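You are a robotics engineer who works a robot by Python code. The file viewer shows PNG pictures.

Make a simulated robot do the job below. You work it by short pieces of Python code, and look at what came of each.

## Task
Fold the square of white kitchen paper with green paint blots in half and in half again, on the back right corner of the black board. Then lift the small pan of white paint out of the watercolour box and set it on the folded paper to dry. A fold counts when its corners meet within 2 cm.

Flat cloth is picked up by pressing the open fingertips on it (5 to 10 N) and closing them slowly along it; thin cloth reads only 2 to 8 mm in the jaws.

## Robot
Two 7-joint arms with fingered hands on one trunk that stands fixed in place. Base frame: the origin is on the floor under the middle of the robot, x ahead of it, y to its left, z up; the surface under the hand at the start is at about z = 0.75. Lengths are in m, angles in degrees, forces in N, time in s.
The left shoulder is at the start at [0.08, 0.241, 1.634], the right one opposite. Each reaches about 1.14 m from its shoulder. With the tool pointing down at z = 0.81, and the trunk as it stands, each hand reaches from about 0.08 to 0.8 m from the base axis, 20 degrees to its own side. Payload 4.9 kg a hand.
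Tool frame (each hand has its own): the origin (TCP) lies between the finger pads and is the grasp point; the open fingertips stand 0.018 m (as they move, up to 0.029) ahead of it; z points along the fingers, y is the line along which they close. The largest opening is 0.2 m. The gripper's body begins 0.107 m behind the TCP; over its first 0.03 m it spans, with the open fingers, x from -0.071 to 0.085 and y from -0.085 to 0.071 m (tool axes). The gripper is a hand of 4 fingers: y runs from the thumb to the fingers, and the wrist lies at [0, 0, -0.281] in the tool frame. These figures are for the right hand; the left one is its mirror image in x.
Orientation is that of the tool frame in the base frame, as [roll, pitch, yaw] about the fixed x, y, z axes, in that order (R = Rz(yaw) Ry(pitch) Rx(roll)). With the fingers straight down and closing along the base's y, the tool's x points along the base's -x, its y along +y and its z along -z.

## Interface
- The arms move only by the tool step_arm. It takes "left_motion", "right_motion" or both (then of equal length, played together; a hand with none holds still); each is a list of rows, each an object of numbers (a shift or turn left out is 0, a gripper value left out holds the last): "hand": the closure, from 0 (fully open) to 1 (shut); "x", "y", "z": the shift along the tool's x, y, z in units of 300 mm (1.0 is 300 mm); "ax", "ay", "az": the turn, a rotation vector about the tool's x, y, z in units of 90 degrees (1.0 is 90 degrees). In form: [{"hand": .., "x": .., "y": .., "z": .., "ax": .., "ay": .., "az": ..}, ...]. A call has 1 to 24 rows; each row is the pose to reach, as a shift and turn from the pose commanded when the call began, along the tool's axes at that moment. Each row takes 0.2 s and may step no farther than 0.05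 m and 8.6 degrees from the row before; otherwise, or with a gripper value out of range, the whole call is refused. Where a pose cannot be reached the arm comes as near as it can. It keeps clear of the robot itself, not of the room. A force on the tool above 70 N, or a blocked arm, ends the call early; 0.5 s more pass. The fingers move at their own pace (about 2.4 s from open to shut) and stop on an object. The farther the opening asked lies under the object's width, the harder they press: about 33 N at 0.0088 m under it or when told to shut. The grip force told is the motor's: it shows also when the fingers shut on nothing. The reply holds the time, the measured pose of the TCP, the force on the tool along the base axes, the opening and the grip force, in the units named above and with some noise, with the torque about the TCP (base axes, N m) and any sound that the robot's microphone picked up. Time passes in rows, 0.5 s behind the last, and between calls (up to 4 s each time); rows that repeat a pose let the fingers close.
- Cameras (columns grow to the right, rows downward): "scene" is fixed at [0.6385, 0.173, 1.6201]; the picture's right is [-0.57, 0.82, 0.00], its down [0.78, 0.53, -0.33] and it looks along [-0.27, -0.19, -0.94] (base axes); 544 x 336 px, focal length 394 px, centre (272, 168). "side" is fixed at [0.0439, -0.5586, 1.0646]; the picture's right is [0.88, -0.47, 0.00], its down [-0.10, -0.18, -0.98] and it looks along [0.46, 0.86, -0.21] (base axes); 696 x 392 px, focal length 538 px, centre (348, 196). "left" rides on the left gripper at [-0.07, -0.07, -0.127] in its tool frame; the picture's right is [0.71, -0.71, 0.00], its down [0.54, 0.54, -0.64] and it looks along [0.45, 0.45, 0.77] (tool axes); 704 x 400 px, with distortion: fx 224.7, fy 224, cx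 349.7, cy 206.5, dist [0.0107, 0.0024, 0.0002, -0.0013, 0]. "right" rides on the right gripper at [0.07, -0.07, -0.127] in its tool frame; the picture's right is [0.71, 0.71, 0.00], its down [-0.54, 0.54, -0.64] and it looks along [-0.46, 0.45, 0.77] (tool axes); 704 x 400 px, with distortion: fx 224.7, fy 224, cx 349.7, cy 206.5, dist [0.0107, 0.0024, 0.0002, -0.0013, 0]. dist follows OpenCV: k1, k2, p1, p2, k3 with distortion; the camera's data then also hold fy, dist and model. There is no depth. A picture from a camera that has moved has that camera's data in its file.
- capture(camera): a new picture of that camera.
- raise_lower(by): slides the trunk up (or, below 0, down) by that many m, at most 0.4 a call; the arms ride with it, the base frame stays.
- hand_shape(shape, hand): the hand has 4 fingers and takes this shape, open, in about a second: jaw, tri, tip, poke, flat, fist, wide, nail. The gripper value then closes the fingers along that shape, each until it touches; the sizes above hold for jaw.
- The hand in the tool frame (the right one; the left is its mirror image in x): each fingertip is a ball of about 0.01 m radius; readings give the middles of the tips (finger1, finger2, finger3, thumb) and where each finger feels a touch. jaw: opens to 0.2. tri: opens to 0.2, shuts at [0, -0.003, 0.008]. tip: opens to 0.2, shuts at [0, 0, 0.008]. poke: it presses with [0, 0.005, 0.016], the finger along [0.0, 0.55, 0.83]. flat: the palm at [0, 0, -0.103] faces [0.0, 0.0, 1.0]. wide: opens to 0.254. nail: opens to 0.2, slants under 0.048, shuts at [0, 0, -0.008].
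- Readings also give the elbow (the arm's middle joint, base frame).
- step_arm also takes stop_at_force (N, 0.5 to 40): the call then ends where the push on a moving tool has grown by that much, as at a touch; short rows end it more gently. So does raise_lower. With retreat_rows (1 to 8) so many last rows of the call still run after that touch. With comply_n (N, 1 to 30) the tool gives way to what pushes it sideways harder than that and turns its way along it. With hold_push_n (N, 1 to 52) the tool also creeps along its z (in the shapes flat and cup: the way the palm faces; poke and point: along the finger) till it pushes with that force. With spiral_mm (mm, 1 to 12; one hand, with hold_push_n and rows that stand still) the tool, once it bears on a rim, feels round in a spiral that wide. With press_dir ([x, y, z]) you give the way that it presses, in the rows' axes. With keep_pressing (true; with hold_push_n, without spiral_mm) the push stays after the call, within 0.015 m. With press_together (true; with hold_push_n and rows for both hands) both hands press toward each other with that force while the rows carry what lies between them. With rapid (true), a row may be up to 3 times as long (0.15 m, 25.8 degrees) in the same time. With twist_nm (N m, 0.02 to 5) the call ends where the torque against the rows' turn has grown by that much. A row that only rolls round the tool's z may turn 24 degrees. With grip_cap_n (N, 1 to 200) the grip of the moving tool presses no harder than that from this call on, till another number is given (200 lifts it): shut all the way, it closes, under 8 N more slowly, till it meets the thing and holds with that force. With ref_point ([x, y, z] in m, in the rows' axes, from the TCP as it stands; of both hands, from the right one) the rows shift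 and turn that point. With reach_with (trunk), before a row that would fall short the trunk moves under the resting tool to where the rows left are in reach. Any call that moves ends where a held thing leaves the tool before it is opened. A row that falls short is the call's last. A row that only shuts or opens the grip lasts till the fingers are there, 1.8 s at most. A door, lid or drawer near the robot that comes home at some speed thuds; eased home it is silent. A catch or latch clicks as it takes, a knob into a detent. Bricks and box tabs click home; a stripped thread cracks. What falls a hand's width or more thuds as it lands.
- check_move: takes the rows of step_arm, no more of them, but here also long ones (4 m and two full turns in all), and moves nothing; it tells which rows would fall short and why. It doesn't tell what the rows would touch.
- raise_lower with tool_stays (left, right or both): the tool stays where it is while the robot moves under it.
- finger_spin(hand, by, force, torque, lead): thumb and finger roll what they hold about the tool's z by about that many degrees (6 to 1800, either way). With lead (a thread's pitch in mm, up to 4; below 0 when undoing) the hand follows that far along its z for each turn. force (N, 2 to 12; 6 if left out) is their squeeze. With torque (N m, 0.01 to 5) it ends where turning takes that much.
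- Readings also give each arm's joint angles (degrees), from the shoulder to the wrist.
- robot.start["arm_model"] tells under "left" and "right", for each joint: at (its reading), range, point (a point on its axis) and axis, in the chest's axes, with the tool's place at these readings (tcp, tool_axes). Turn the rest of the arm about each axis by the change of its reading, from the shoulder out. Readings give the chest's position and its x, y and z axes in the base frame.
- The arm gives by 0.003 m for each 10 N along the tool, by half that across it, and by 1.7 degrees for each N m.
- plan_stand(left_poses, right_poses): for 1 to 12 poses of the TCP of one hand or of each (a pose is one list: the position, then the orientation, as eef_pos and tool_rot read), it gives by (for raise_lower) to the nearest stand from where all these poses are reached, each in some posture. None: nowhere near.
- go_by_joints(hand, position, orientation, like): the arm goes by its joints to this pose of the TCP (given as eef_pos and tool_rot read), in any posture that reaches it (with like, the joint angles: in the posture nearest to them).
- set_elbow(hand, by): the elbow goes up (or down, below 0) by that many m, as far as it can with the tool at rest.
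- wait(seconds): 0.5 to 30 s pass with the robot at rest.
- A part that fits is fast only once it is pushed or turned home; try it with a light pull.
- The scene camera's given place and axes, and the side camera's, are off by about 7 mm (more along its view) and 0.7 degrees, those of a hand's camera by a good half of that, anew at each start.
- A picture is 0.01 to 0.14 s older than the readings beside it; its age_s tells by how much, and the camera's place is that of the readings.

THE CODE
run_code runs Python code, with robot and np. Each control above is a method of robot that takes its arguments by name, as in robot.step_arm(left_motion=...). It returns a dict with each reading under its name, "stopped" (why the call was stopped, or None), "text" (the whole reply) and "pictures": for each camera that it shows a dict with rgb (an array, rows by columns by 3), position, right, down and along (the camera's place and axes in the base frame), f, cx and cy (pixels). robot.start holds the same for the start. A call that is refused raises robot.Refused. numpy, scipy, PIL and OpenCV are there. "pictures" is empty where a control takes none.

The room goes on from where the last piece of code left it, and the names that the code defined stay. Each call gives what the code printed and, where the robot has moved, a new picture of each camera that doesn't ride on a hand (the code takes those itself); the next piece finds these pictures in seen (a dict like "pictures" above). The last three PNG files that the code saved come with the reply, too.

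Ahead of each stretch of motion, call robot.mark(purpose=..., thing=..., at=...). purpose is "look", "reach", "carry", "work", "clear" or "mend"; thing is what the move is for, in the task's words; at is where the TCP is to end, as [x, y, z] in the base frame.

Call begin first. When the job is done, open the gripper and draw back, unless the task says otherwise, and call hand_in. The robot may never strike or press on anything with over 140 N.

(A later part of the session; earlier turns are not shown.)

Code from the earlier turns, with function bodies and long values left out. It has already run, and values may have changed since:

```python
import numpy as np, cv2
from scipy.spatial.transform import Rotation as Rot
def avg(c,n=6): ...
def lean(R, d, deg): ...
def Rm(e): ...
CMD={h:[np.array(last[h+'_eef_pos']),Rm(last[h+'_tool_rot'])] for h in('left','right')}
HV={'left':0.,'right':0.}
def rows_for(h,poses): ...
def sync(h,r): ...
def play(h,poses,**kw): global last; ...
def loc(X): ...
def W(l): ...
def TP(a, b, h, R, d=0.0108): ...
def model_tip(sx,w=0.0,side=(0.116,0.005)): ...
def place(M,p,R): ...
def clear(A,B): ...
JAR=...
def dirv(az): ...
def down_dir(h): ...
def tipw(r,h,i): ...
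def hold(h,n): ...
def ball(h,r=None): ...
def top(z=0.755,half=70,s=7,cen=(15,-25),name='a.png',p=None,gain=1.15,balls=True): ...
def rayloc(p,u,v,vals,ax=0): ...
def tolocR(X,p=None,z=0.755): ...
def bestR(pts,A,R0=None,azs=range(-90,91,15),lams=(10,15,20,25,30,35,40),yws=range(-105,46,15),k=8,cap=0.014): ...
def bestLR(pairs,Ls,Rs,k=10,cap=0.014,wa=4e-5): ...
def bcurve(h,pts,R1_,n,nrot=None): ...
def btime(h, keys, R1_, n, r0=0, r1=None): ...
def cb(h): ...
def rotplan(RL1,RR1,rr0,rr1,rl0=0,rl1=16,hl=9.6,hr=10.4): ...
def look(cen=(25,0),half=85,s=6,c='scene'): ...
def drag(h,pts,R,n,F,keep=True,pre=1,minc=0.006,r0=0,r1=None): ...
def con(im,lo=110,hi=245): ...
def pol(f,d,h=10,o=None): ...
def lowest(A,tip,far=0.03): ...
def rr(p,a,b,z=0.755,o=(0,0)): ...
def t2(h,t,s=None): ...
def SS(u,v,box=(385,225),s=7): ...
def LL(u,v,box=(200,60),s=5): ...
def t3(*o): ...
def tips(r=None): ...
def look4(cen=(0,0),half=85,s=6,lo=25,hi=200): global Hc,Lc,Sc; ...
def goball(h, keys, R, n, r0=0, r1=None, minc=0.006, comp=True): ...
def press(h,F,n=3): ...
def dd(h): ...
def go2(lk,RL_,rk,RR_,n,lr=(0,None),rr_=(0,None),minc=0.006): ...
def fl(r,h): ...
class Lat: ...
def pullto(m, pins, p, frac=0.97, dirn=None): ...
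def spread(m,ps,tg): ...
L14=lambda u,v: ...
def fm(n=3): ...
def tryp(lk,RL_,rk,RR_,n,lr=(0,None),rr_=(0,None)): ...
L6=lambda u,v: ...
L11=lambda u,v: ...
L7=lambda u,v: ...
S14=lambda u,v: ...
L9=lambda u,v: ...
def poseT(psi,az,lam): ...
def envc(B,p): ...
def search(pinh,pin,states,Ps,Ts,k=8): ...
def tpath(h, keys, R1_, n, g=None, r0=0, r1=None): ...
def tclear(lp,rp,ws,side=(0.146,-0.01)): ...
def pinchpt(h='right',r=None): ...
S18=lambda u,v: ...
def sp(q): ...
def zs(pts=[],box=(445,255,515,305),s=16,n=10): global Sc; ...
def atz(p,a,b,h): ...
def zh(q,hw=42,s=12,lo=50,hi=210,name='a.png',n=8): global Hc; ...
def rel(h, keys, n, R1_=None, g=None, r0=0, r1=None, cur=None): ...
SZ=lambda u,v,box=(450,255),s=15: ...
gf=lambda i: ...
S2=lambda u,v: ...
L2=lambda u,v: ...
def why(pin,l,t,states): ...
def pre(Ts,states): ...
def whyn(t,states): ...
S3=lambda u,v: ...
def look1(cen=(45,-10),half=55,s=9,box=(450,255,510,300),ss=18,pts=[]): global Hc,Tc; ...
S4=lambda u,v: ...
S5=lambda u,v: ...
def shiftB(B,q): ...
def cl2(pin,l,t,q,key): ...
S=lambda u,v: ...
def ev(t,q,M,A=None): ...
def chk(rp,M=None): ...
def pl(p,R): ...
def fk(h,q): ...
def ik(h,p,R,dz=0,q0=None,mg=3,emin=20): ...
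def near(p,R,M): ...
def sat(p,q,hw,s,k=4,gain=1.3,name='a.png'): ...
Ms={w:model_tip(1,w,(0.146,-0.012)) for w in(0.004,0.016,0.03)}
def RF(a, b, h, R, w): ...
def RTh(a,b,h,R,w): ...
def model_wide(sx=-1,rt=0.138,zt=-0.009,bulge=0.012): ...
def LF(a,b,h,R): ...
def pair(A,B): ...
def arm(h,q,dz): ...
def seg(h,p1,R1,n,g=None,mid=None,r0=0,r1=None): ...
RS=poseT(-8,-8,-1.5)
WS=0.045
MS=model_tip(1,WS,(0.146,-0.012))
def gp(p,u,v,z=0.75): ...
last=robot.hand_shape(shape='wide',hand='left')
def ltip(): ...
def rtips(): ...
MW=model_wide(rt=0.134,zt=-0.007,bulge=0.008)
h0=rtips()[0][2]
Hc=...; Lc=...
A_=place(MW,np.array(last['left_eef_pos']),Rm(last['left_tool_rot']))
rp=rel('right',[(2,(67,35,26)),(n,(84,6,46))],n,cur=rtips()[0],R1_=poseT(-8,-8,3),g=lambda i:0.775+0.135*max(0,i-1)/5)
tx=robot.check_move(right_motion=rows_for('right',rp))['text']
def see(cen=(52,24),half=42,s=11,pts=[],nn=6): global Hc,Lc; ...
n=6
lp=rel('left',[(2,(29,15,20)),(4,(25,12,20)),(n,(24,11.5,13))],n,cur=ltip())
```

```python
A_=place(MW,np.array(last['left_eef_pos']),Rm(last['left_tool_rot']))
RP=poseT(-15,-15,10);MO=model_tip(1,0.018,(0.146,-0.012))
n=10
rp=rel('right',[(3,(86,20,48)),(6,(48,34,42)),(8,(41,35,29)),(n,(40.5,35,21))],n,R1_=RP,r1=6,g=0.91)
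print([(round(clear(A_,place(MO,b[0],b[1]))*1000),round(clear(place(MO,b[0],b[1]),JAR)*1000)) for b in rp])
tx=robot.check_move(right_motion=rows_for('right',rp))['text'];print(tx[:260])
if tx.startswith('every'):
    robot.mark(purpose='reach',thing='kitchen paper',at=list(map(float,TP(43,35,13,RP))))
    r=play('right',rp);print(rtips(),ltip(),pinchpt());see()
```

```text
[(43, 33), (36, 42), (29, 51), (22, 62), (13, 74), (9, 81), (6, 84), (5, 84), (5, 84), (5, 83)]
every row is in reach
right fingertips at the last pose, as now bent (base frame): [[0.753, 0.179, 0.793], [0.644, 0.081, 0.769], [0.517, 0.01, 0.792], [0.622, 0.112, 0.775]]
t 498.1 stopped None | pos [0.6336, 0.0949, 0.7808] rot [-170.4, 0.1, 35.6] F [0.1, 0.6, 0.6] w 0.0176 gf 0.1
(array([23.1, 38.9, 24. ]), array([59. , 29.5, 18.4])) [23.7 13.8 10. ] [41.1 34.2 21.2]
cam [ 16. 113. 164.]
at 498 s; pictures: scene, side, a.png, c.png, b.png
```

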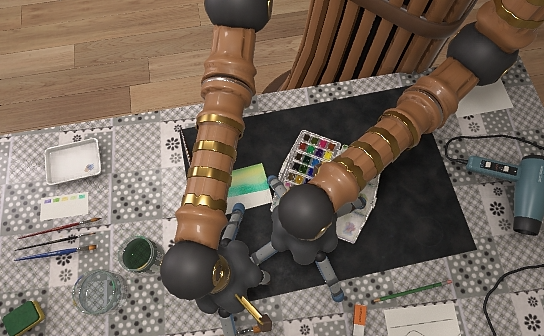

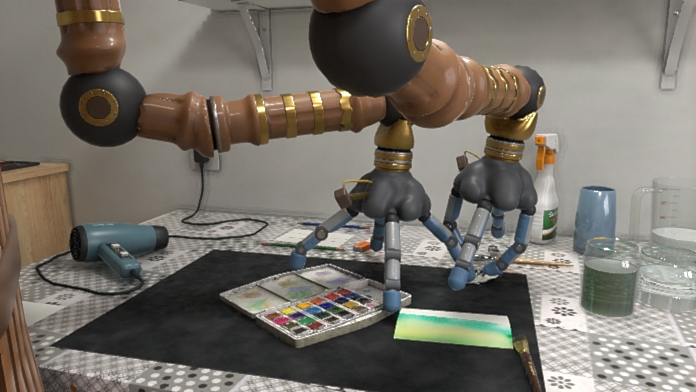

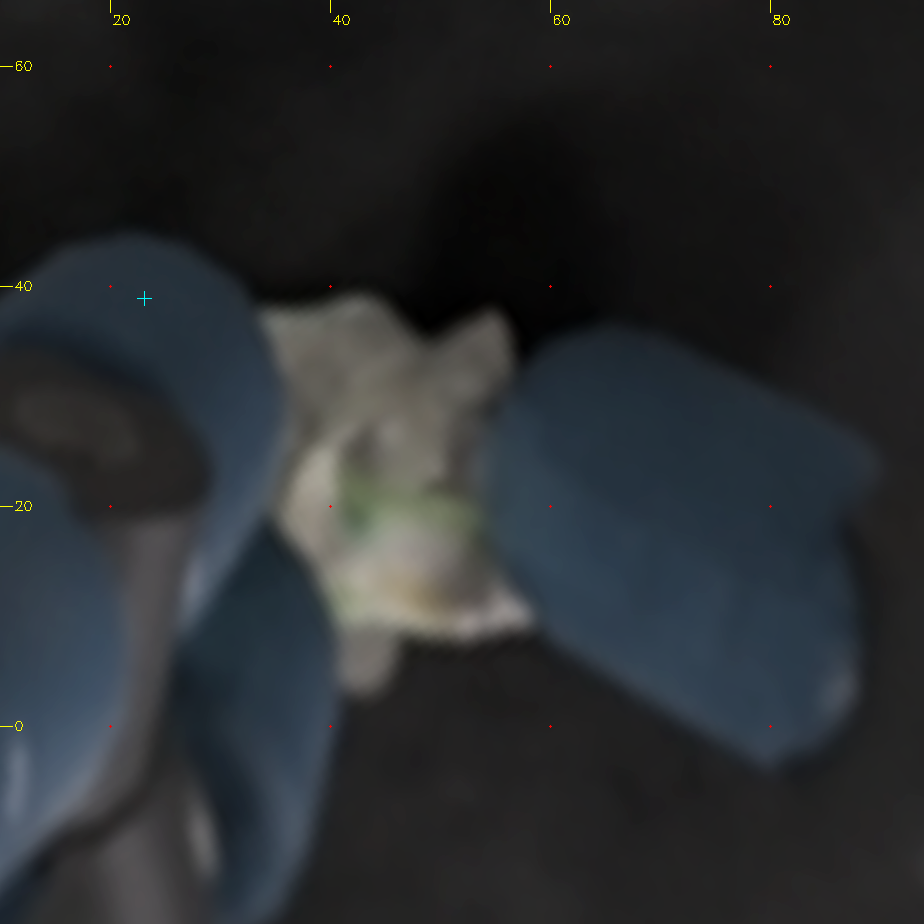

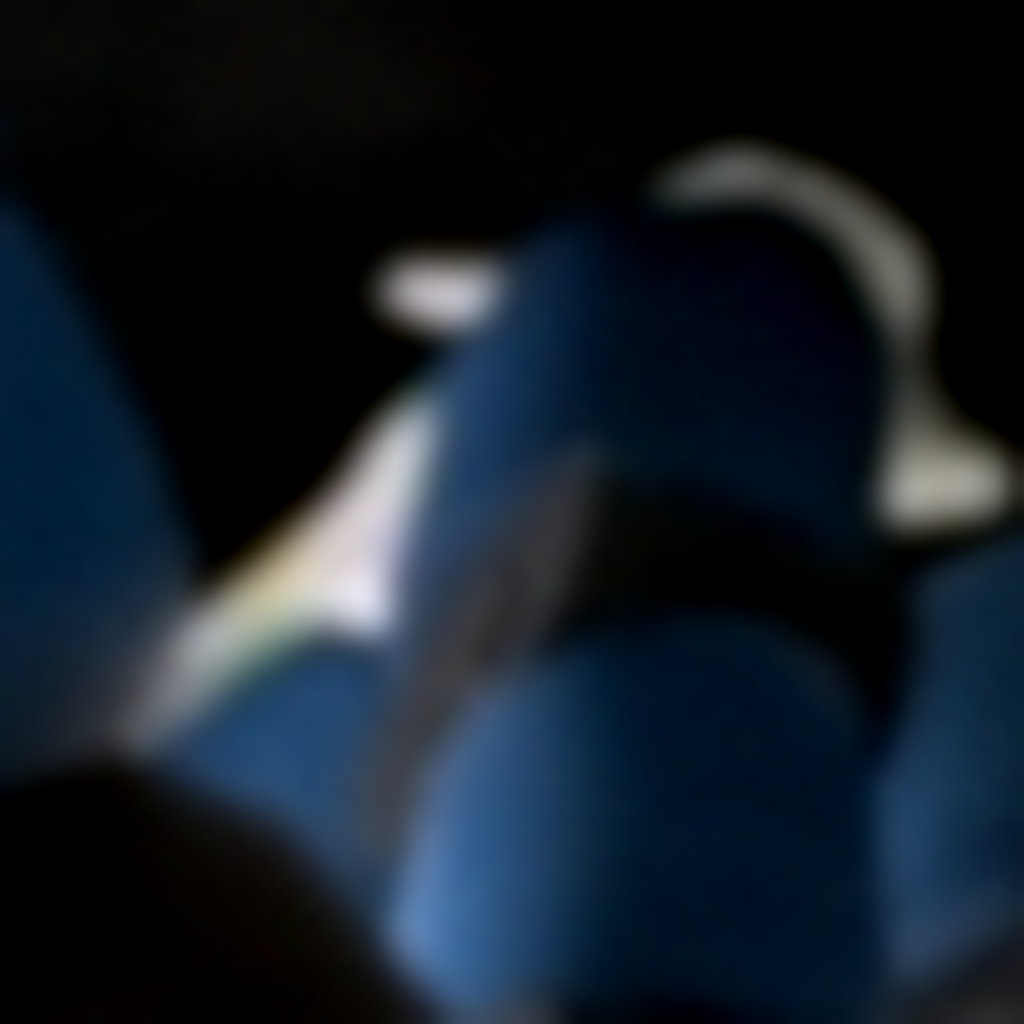

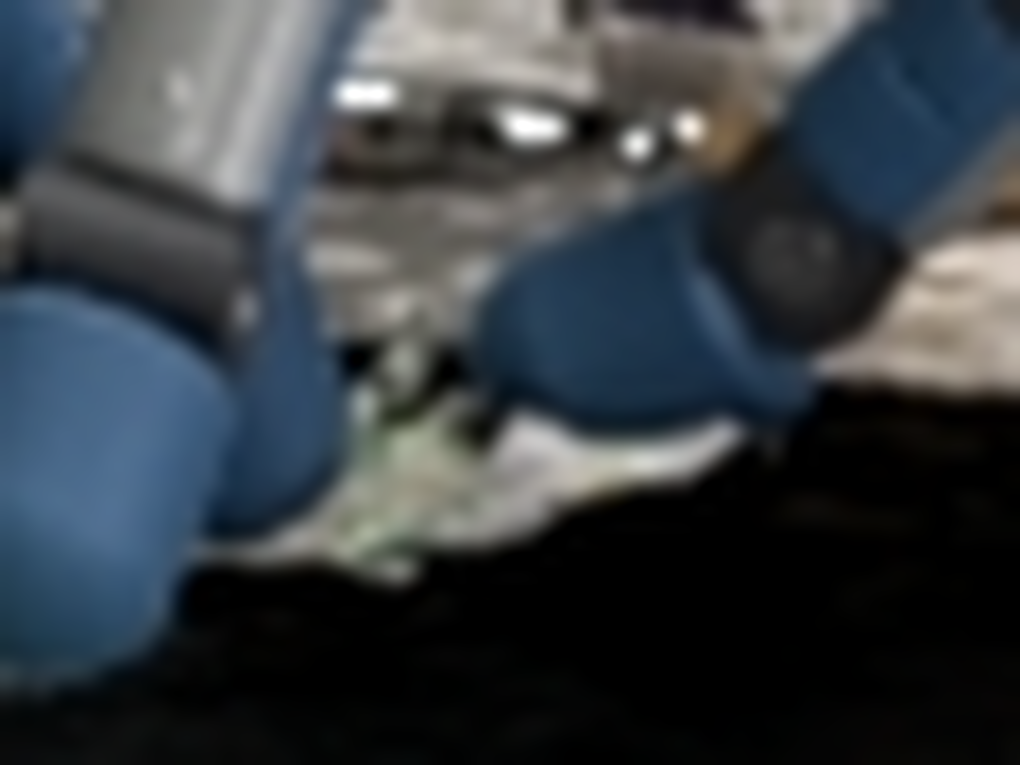

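```python
n=7
gs=[0.91,0.91,0.935,0.965,0.995,1,1]
rp=rel('right',[(2,(41.5,35.3,14.6)),(5,(44,35.3,13.0)),(n,(44,35.3,13.0))],n,g=lambda i:gs[i-1])
robot.mark(purpose='work',thing='kitchen paper',at=list(map(float,rp[-1][0])))
r=play('right',rp,grip_cap_n=9)
print(rtips(),ltip(),pinchpt(),last['right_fingertips'],np.round(loc(tipw(last,'right',0))))
n=3
rp=rel('right',[(n,(52,37,21))],n,g=1)
r=play('right',rp);print(rtips(),ltip(),pinchpt(),last['right_fingertips'])
Hc=avg('right',2);top(cen=(52,24),half=42,s=11);zs([],box=(455,250,515,295),s=17,n=2)
```

```text
t 500.0 stopped None | pos [0.6364, 0.0937, 0.7736] rot [-170.4, 0.1, 35.6] F [-0.2, -0.2, 1.0] w 0.0125 gf 8.9
(array([34.3, 37.1, 18.8]), array([53.3, 32.2, 16.6])) [23.7 14.2 10.1] [43.8 34.6 17.7] [[0.1237, 0.0008, 0.0029], [0.0, 0.0088, 0.0036], [-0.1252, -0.0004, 0.0023], [-0.0002, -0.0109, 0.0047]] [ 78. 154.  18.]
t 501.5 stopped None | pos [0.6434, 0.0901, 0.7752] rot [-170.4, 0.1, 35.6] F [-1.7, -0.8, 0.0] w 0.0125 gf 8.7
(array([42. , 38.7, 20.4]), array([61. , 33.8, 18.2])) [24.  13.9 10.1] [51.5 36.3 19.3] [[0.1254, -0.0001, 0.0031], [0.0, 0.0088, 0.0036], [-0.1156, -0.0002, 0.0069], [-0.0002, -0.0109, 0.0047]]
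at 503 s; pictures: scene, side, a.png, b.png
```

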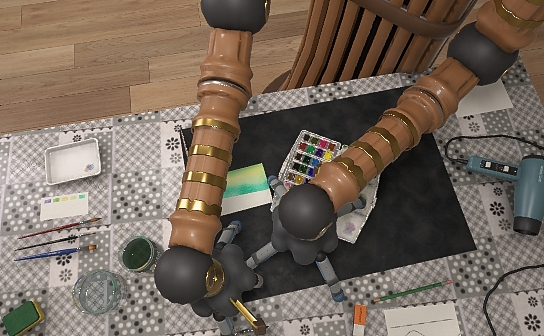

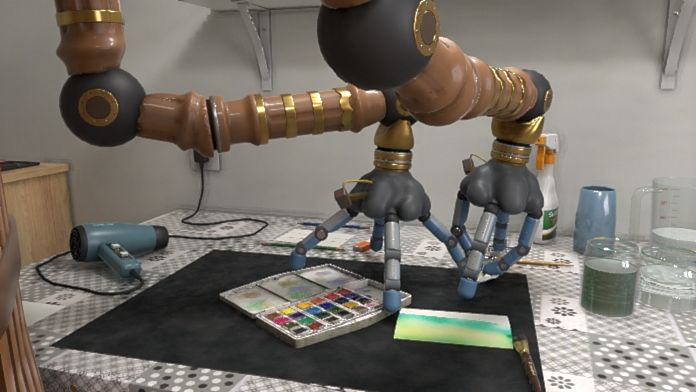

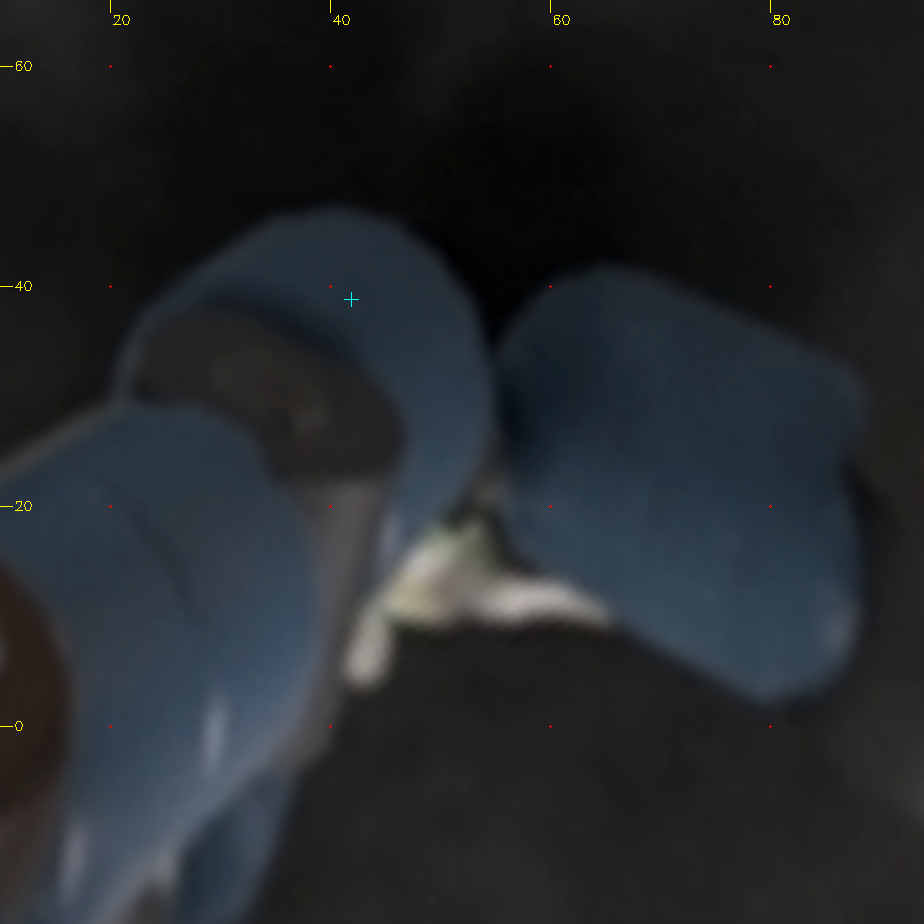

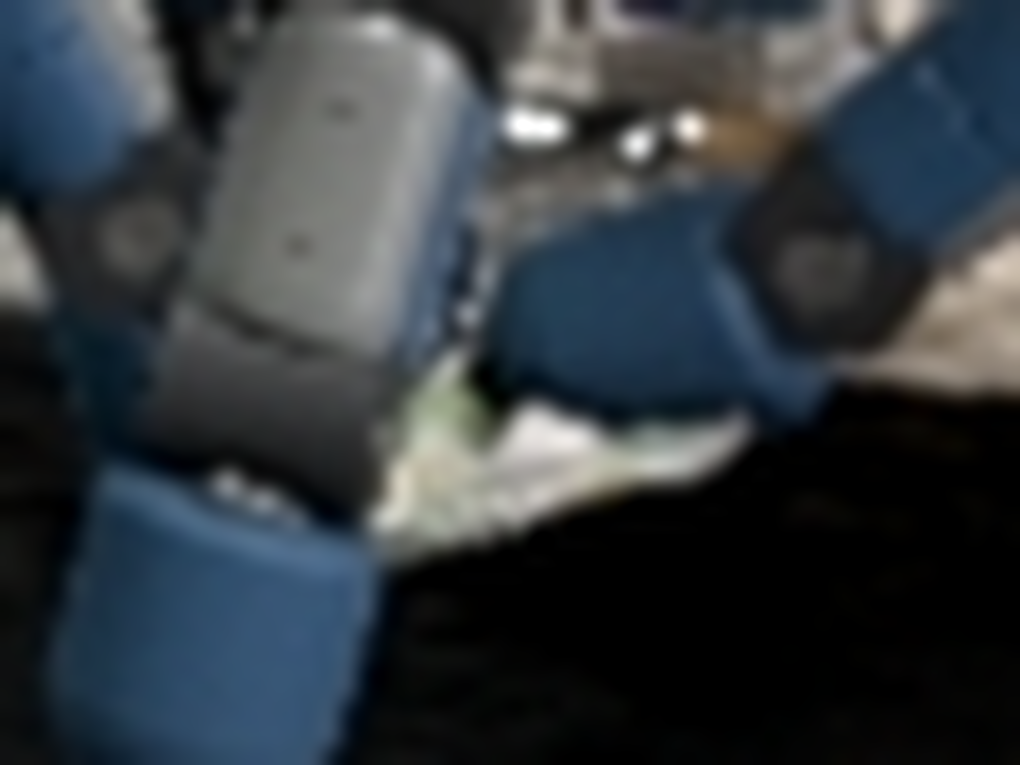

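```python
sync('left',last)
MC2=model_tip(1,0.001,(0.12,0.004))
n=8
rp=rel('right',[(3,(54,42,19.5)),(n,(55,43,19.5))],n,g=1)
lp=rel('left',[(2,(24,14,20)),(4,(31,17,25)),(6,(40,20.5,23)),(n,(41,21,14))],n,cur=ltip())
print([pair(place(MW,a[0],a[1]),place(MC2,b[0],b[1]))[0] for a,b in zip(lp,rp)],pair(place(MW,*lp[-1][:2]),place(MC2,*rp[-1][:2])))
print(robot.check_move(left_motion=rows_for('left',lp),right_motion=rows_for('right',rp))['text'][:400])
```

```text
[13, 15, 14, 11, 8, 6, 5, 6] (6, (35, 19, 17), (45, 46, 16))
every row is in reach
left fingertips at the last pose, as now bent (base frame): [[0.437, 0.026, 0.773], [0.621, 0.086, 0.759], [0.561, 0.27, 0.774], [0.377, 0.21, 0.791]]
right fingertips at the last pose, as now bent (base frame): [[0.753, 0.167, 0.772], [0.656, 0.087, 0.77], [0.557, 0.028, 0.768], [0.644, 0.104, 0.772]]
at 503 s; pictures: scene, side
```

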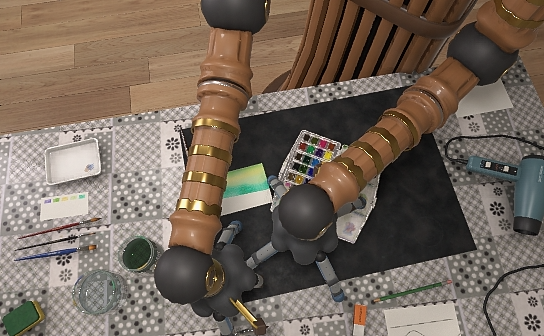

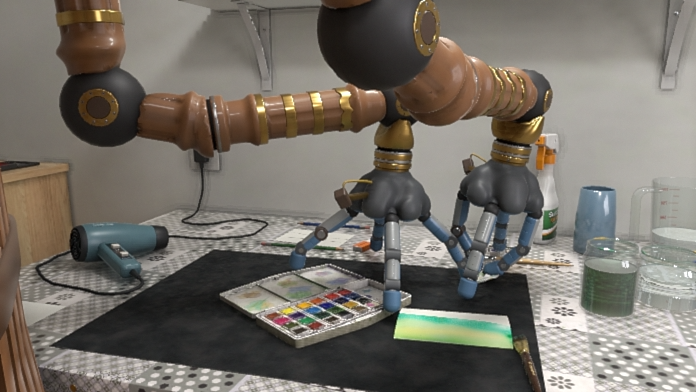

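```python
n=3
rp=rel('right',[(n,(58,41,21))],n,g=1)
r=play('right',rp);print(pinchpt(),ltip(),last['left_ft_force'],np.round(loc(tipw(last,'right',0))))
sync('left',last)
n=7
lp=rel('left',[(2,(25,14.5,20)),(4,(35,18.5,24)),(5,(40,20.5,22)),(n,(41,21,14))],n,cur=ltip())
B_=place(MC2,np.array(last['right_eef_pos']),Rm(last['right_tool_rot']))
c=[pair(place(MW,a[0],a[1]),B_)[0] for a in lp];print(c)
if min(c)>=2:
    r=play('left',lp);print(ltip(),last['right_ft_force'])
    r=play('left',hold('left',4),hold_push_n=5,press_dir=down_dir('left'),keep_pressing=True)
    print(ltip(),pinchpt(),last['right_ft_force'])
Hc=avg('right',2);top(cen=(52,24),half=42,s=11);zs([],box=(455,250,515,295),s=17,n=2);Lc=avg('left',2);sat(Lc,(48,24,8),32,16,k=1.5,gain=1.6,name='c.png')
```

```text
t 503.6 stopped None | pos [0.6513, 0.0905, 0.7765] rot [-170.4, 0.1, 35.6] F [-1.5, 0.2, -0.7] w 0.0124 gf 9.0
[57.2 41.9 20.2] [22.1 12.3  9.8] [2.1, -1.0, 4.8] [ 91. 163.  21.]
[16, 14, 10, 6, 3, 2, 3]
t 505.4 stopped None | pos [0.4997, 0.1484, 0.7666] rot [-174.7, -0.1, 63.2] F [0.1, -0.1, 3.7] w 0.2534 gf 0.0
[38.9 20.3 11.3] [-0.6, 0.2, -0.9]
t 506.5 stopped None | pos [0.5016, 0.1475, 0.7656] rot [-175.1, -0.1, 63.2] F [0.0, 0.1, 3.4] w 0.2535 gf 0.1
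[43.6 21.  11.6] [57.5 42.1 20.5] [-0.1, -0.2, 0.0]
at 507 s; pictures: scene, side, a.png, b.png, c.png
```

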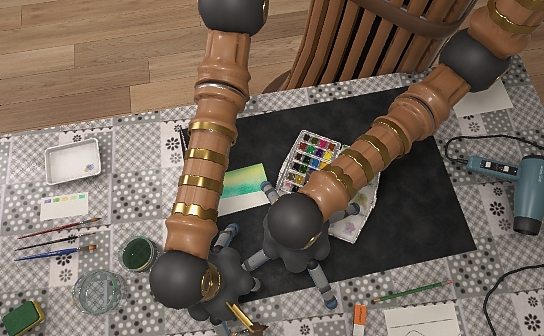

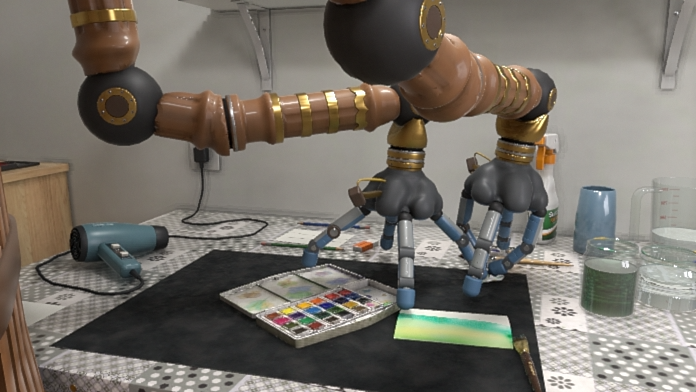

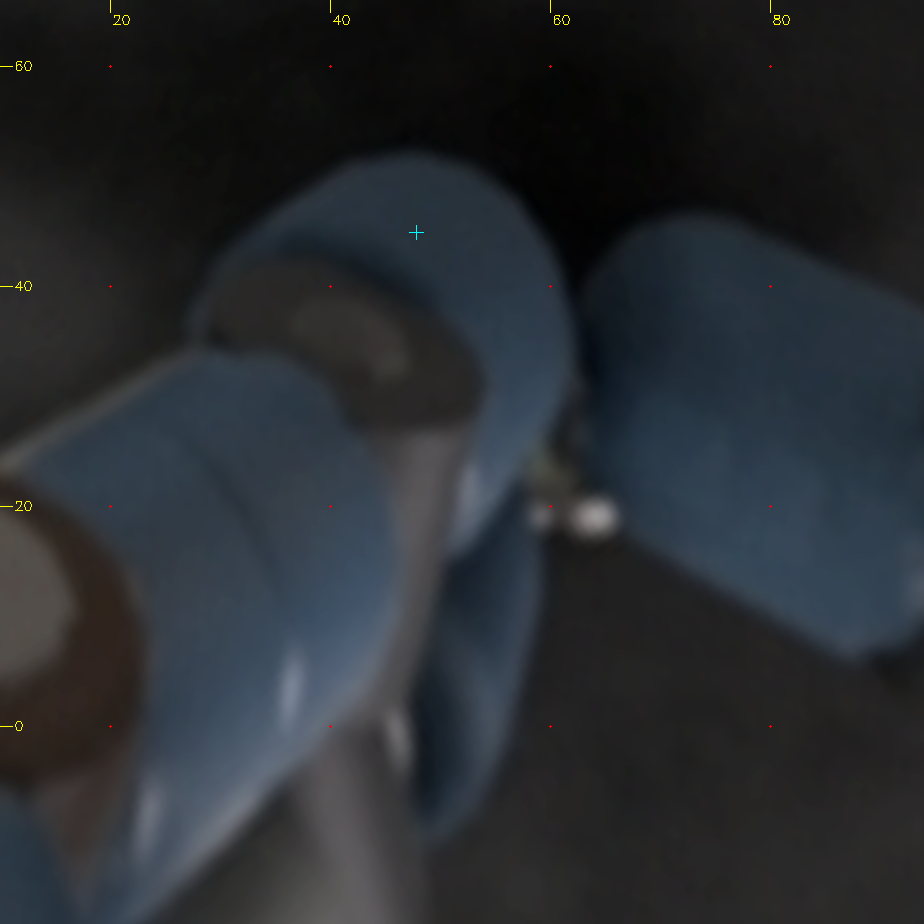

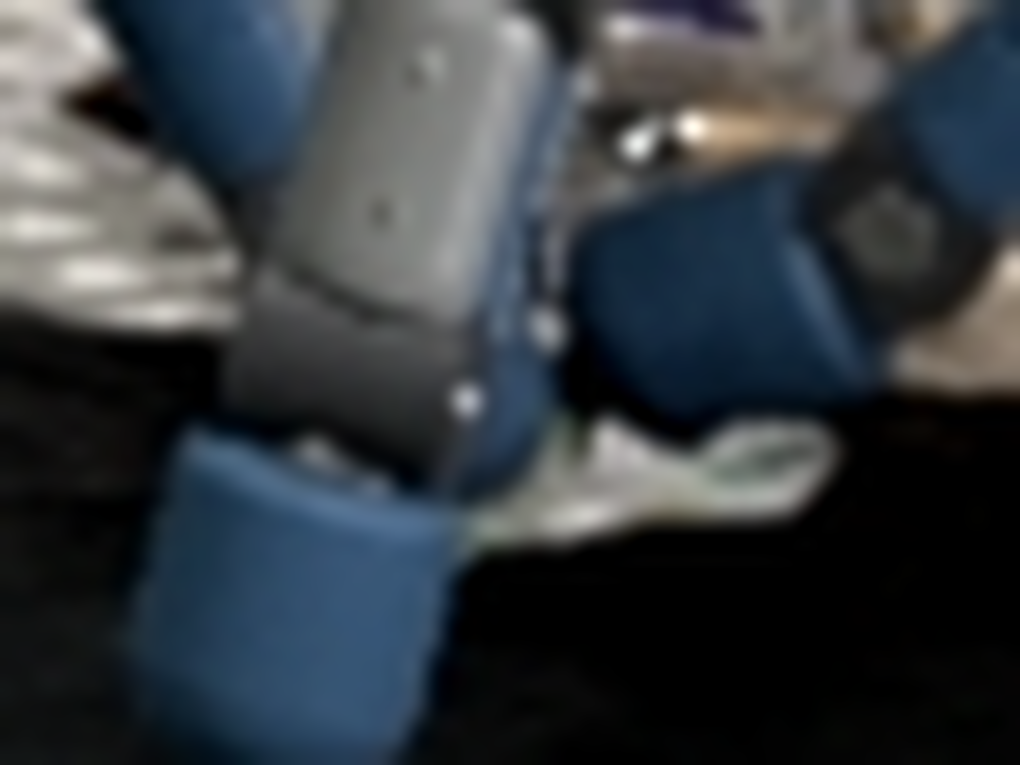

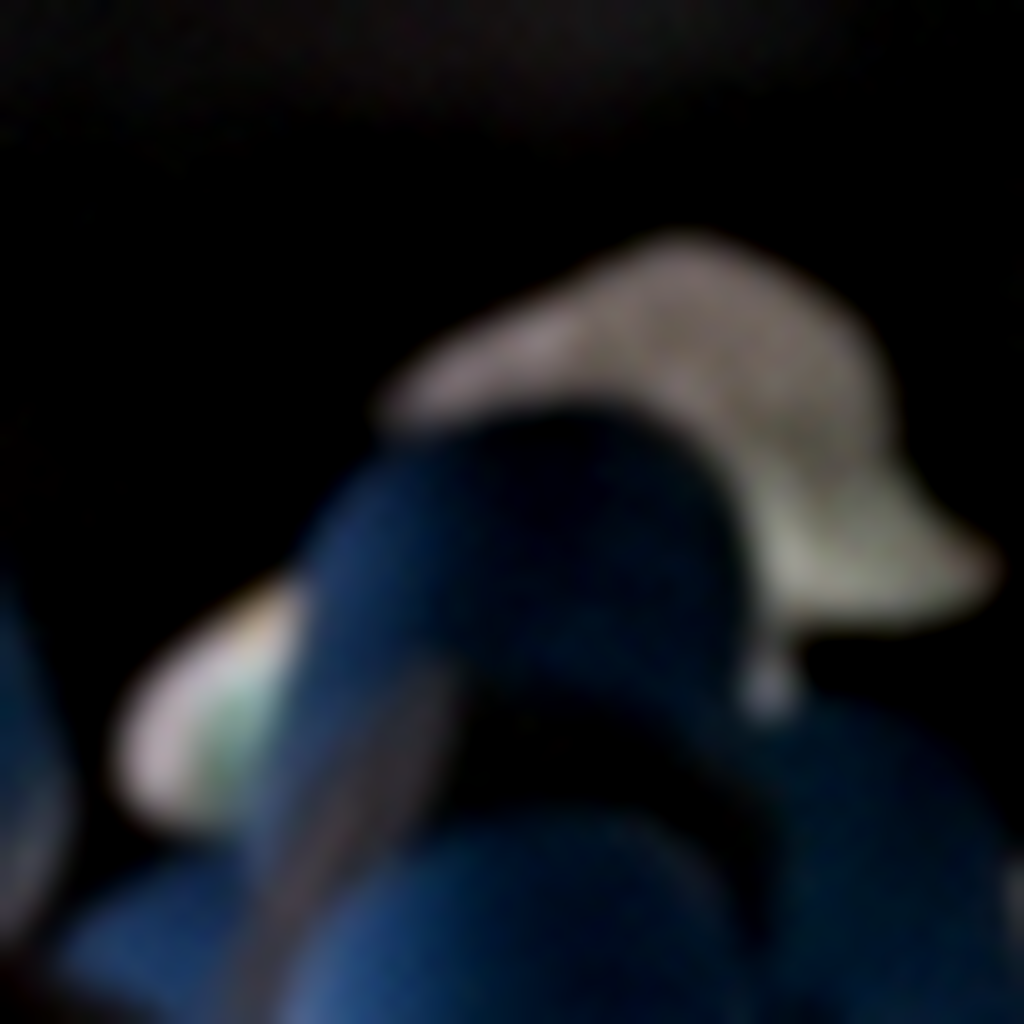

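```python
A_=place(MW,np.array(last['left_eef_pos']),Rm(last['left_tool_rot']))
n=7
R1=lean(CMD['right'][1],dirv(-105),1.5)
rp=rel('right',[(3,(68,41,21)),(n,(81,37,20))],n,R1_=R1,r1=3,g=1)
print([pair(A_,place(MC2,b[0],b[1]))[0] for b in rp],[tuple(np.round(loc(b[0]+b[1]@np.array([0.125,0,0.003])))) for b in rp[::2]],np.round(loc(rp[-1][0]+rp[-1][1]@np.array([-0.116,0,0.007]))))
r=play('right',rp,stop_at_force=6);print(pinchpt(),ltip(),last['left_ft_force'],np.round(loc(tipw(last,'right',0))))
Hc=avg('right',2);top(cen=(58,28),half=42,s=11);zs([],box=(455,250,515,295),s=17,n=2);Lc=avg('left',2);sat(Lc,(54,28,8),32,16,k=1.5,gain=1.6,name='c.png')
```

```text
[5, 6, 6, 7, 8, 9, 10] [(np.float64(94.0), np.float64(163.0), np.float64(24.0)), (np.float64(101.0), np.float64(162.0), np.float64(26.0)), (np.float64(108.0), np.float64(160.0), np.float64(26.0)), (np.float64(114.0), np.float64(158.0), np.float64(25.0))] [ 51. -75.  15.]
t 508.9 stopped None | pos [0.6661, 0.0712, 0.7762] rot [-170.4, -1.4, 35.7] F [-1.5, -0.8, -0.2] w 0.012 gf 9.0
[80.1 36.  19.7] [41.7 21.2  9.1] [1.9, 0.2, 3.6] [116. 157.  25.]
at 510 s; pictures: scene, side, a.png, b.png, c.png
```

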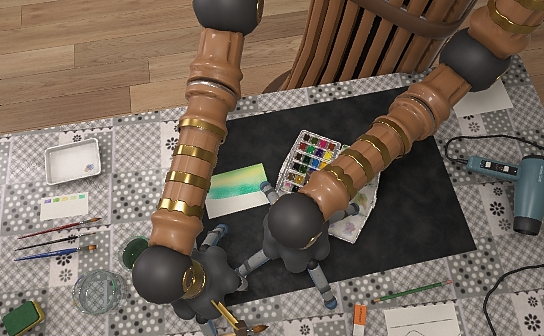

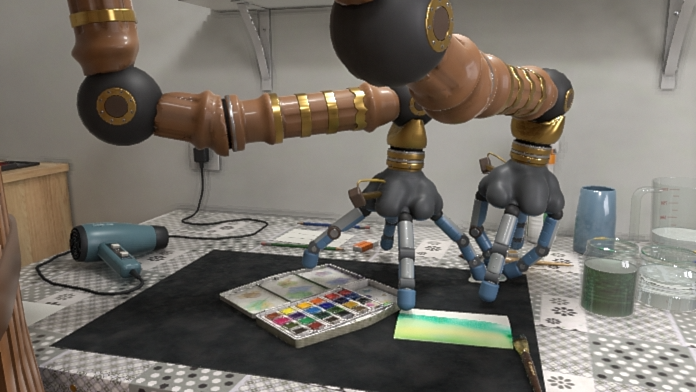

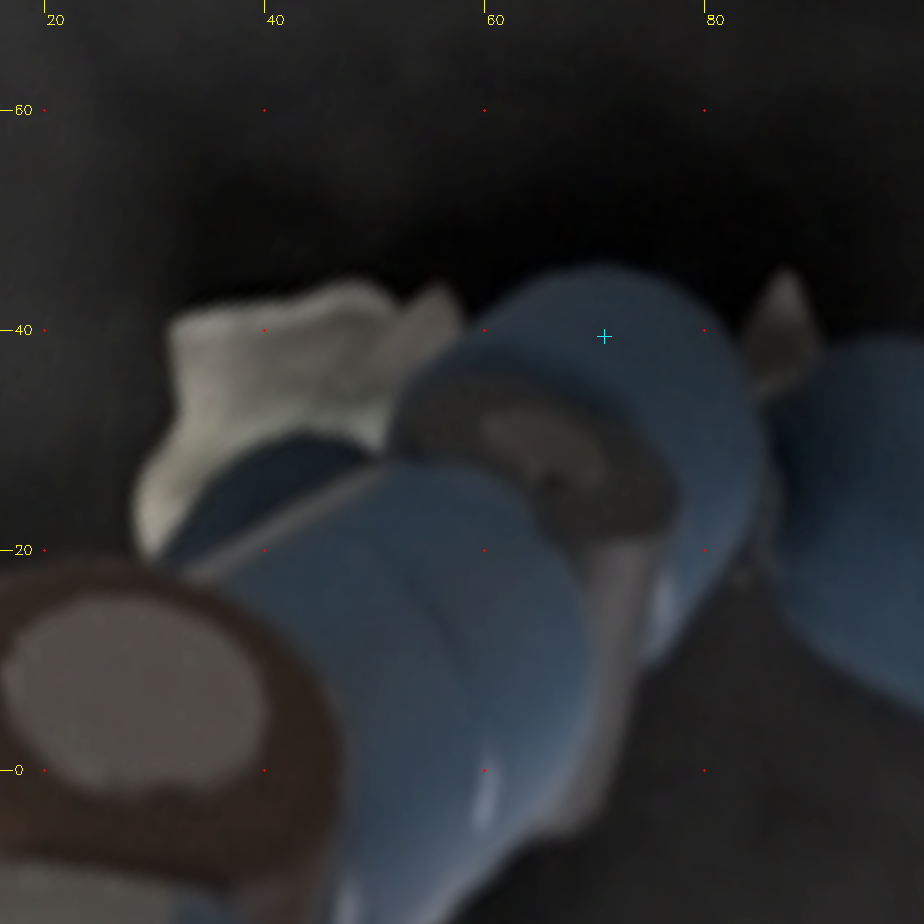

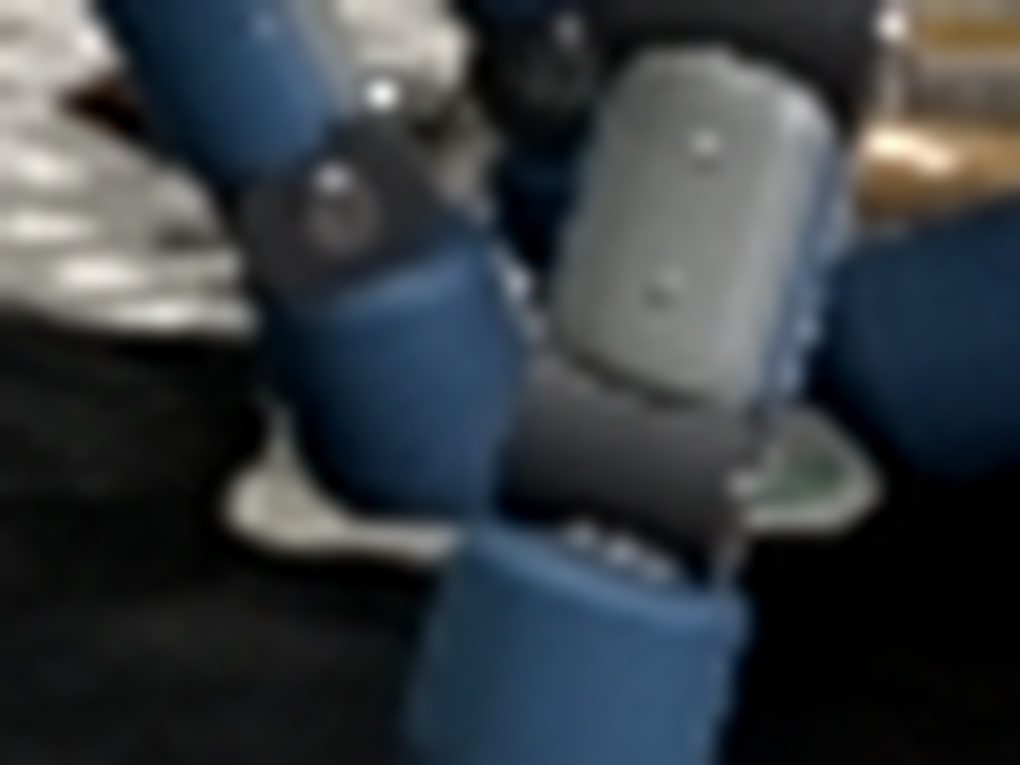

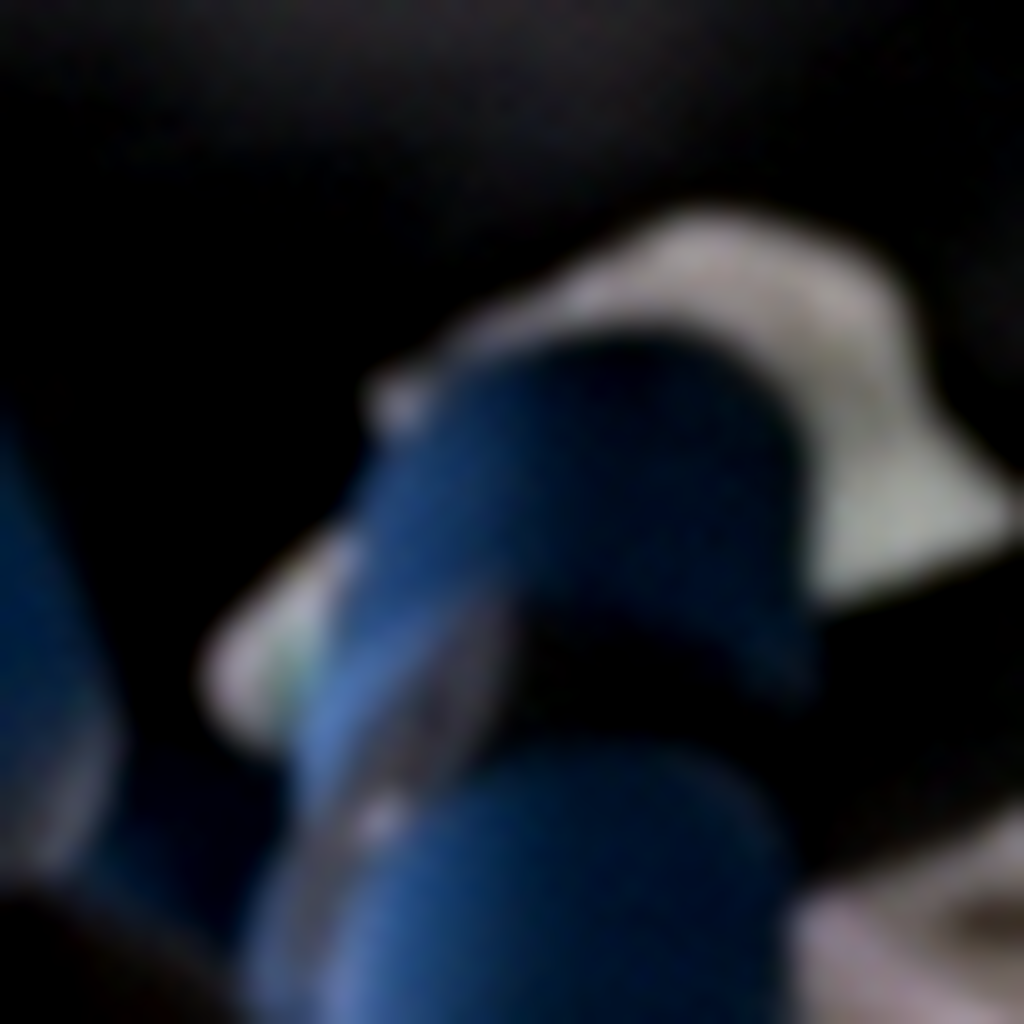

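```python
n=10
gs=[1,1,0.95,0.92,0.92,0.92,0.92,0.92,0.92,0.92]
R1=poseT(-8,-8,5)
rp=rel('right',[(2,(81,36,17)),(4,(81,36,19)),(6,(84,33,38)),(n,(104,2,46))],n,R1_=R1,r0=5,g=lambda i:gs[i-1])
print([(pair(A_,place(Ms[0.016],b[0],b[1]))[0],round(clear(place(Ms[0.016],b[0],b[1]),JAR)*1000)) for b in rp])
robot.mark(purpose='clear',thing='kitchen paper',at=list(map(float,rp[-1][0])))
r=play('right',rp);print(pinchpt(),ltip());see(cen=(58,28))
```

```text
[(8, 54), (8, 53), (8, 53), (8, 54), (10, 54), (13, 56), (14, 54), (15, 49), (19, 41), (26, 30)]
t 512.5 stopped None | pos [0.6625, 0.0317, 0.8039] rot [-175.2, 0.0, 42.6] F [-0.7, -0.4, -0.3] w 0.0167 gf 0.0
[104.2   2.8  43.4] [41.  21.9  8.7]
cam [ 58.  80. 183.]
at 513 s; pictures: scene, side, a.png, c.png, b.png
```

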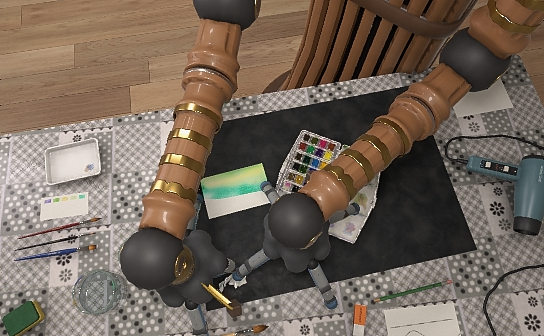

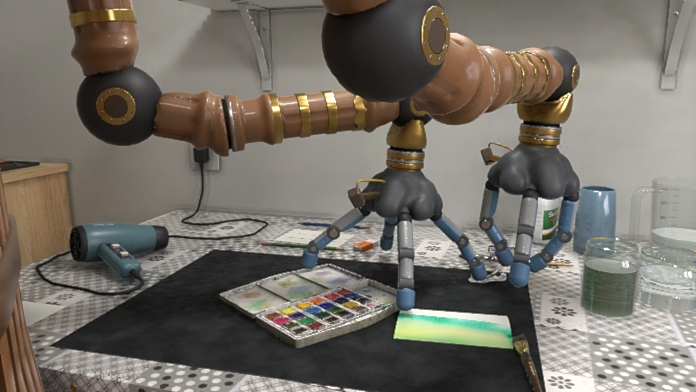

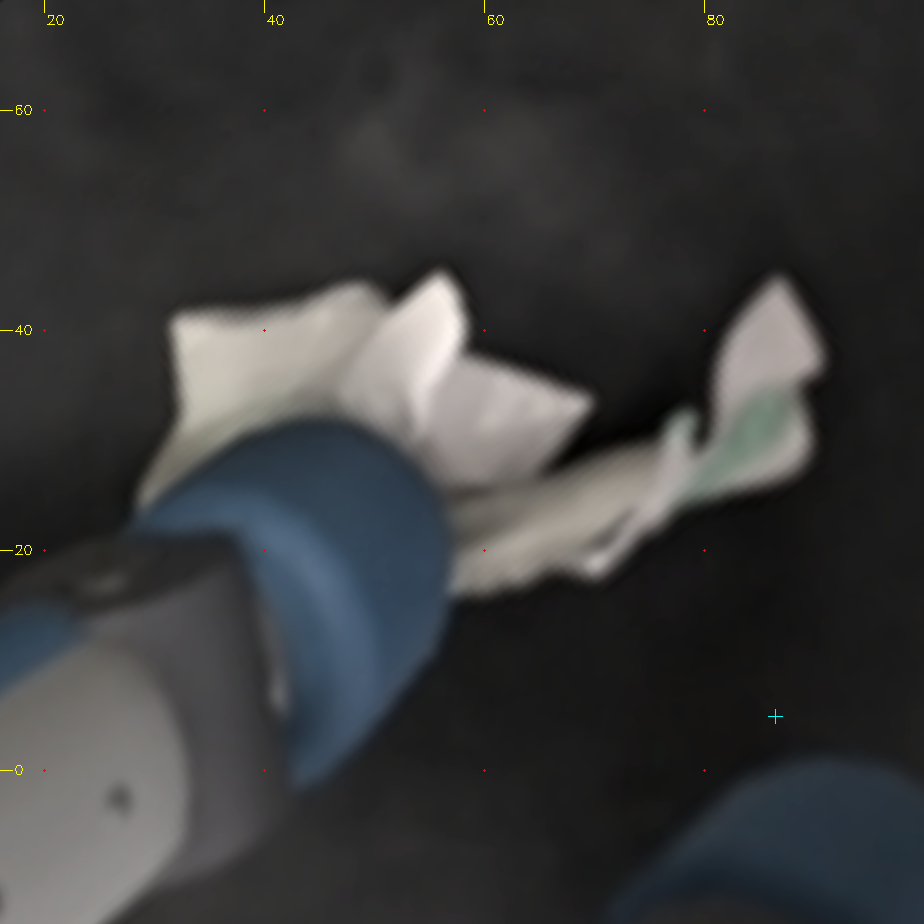

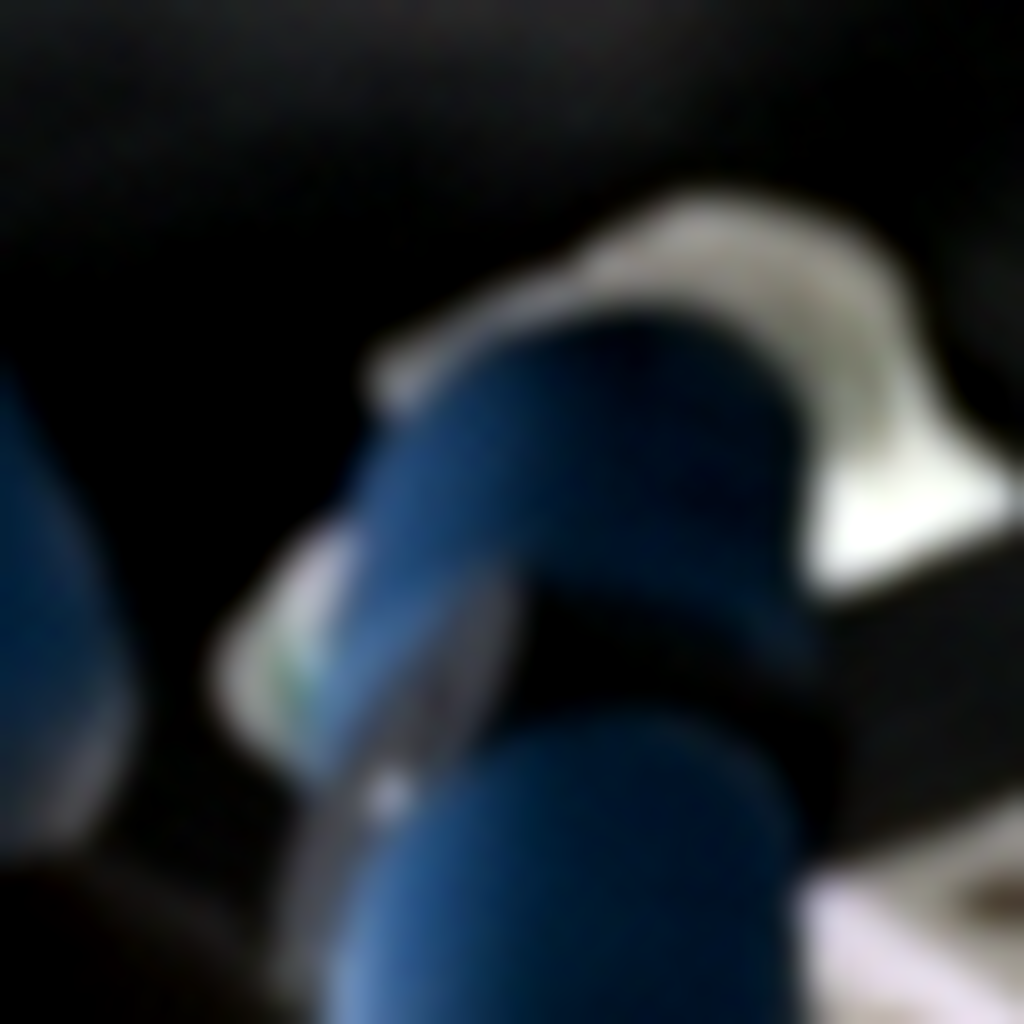

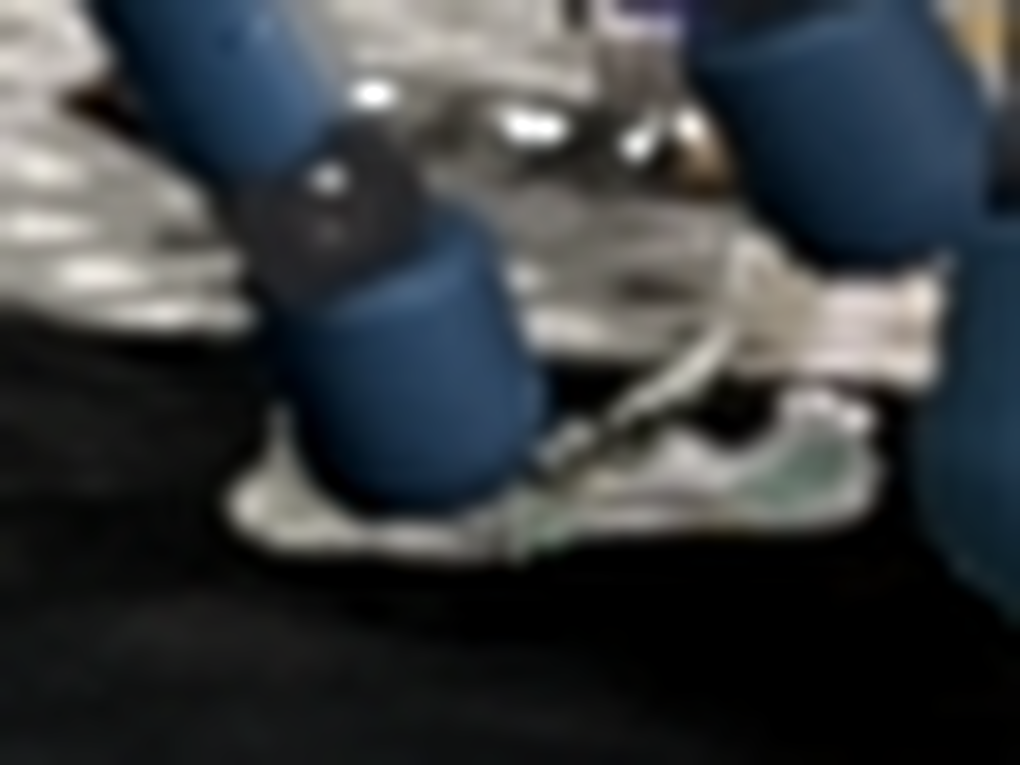

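```python
A_=place(MW,np.array(last['left_eef_pos']),Rm(last['left_tool_rot']))
RS=poseT(-20,-20,-3);WS=0.04;MS=model_tip(1,WS,(0.146,-0.012))
def tpath(keys,n,R1,w1,i=3,r1=None,w0=None,r0=0):
    # path of one right fingertip (3 thumb, 1 finger2) while the opening changes
    from scipy.interpolate import PchipInterpolator as PI
    p0,R0=CMD['right'];c=loc(tipw(last,'right',i));sg=-1 if i==3 else 1
    o0=np.array(last['right_fingertips'][i]);w0=0.2*(1-HV['right']) if w0 is None else w0;r1=r1 or n
    f=PI([0]+[k[0] for k in keys],np.array([W(c)]+[W(k[1]) for k in keys]));rv=Rot.from_matrix(R1@R0.T).as_rotvec();out=[]
    for j in range(1,n+1):
        t=np.clip((j-r0)/(r1-r0),0,1);t=0.7*t+0.3*(3*t*t-2*t**3);R=Rot.from_rotvec(rv*t).as_matrix()@R0;w=w0+(w1-w0)*t
        o=o0+np.array([0,sg*(w-w0)/2,0])
        out.append((p0+R0@o0+(f(min(j,keys[-1][0]))-W(c))-R@o,R,1-w/0.2))
    return out
def chkL(rp):
    A=place(MW,np.array(last['left_eef_pos']),Rm(last['left_tool_rot']));o=[]
    for b in rp:
        B=place(model_tip(1,0.2*(1-(b[2] if b[2] is not None else HV['right'])),(0.146,-0.012)),b[0],b[1]);o.append((round(clear(A,B)*1000),round(clear(B,JAR)*1000)))
    return o
n=10
rp=tpath([(3,(82,30,50)),(6,(59,47,42)),(8,(55,45,24)),(n,(55,43.5,13))],n,RS,WS,r1=6)
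print(chkL(rp));tx=robot.check_move(right_motion=rows_for('right',rp))['text'];print(tx[:300])
```

```text
[(29, 35), (28, 40), (27, 45), (23, 52), (20, 59), (16, 62), (12, 61), (9, 61), (7, 61), (7, 60)]
every row is in reach
right fingertips at the last pose, as now bent (base frame): [[0.792, 0.144, 0.787], [0.676, 0.053, 0.767], [0.54, -0.005, 0.788], [0.658, 0.084, 0.765]]
at 513 s; pictures: scene, side
```

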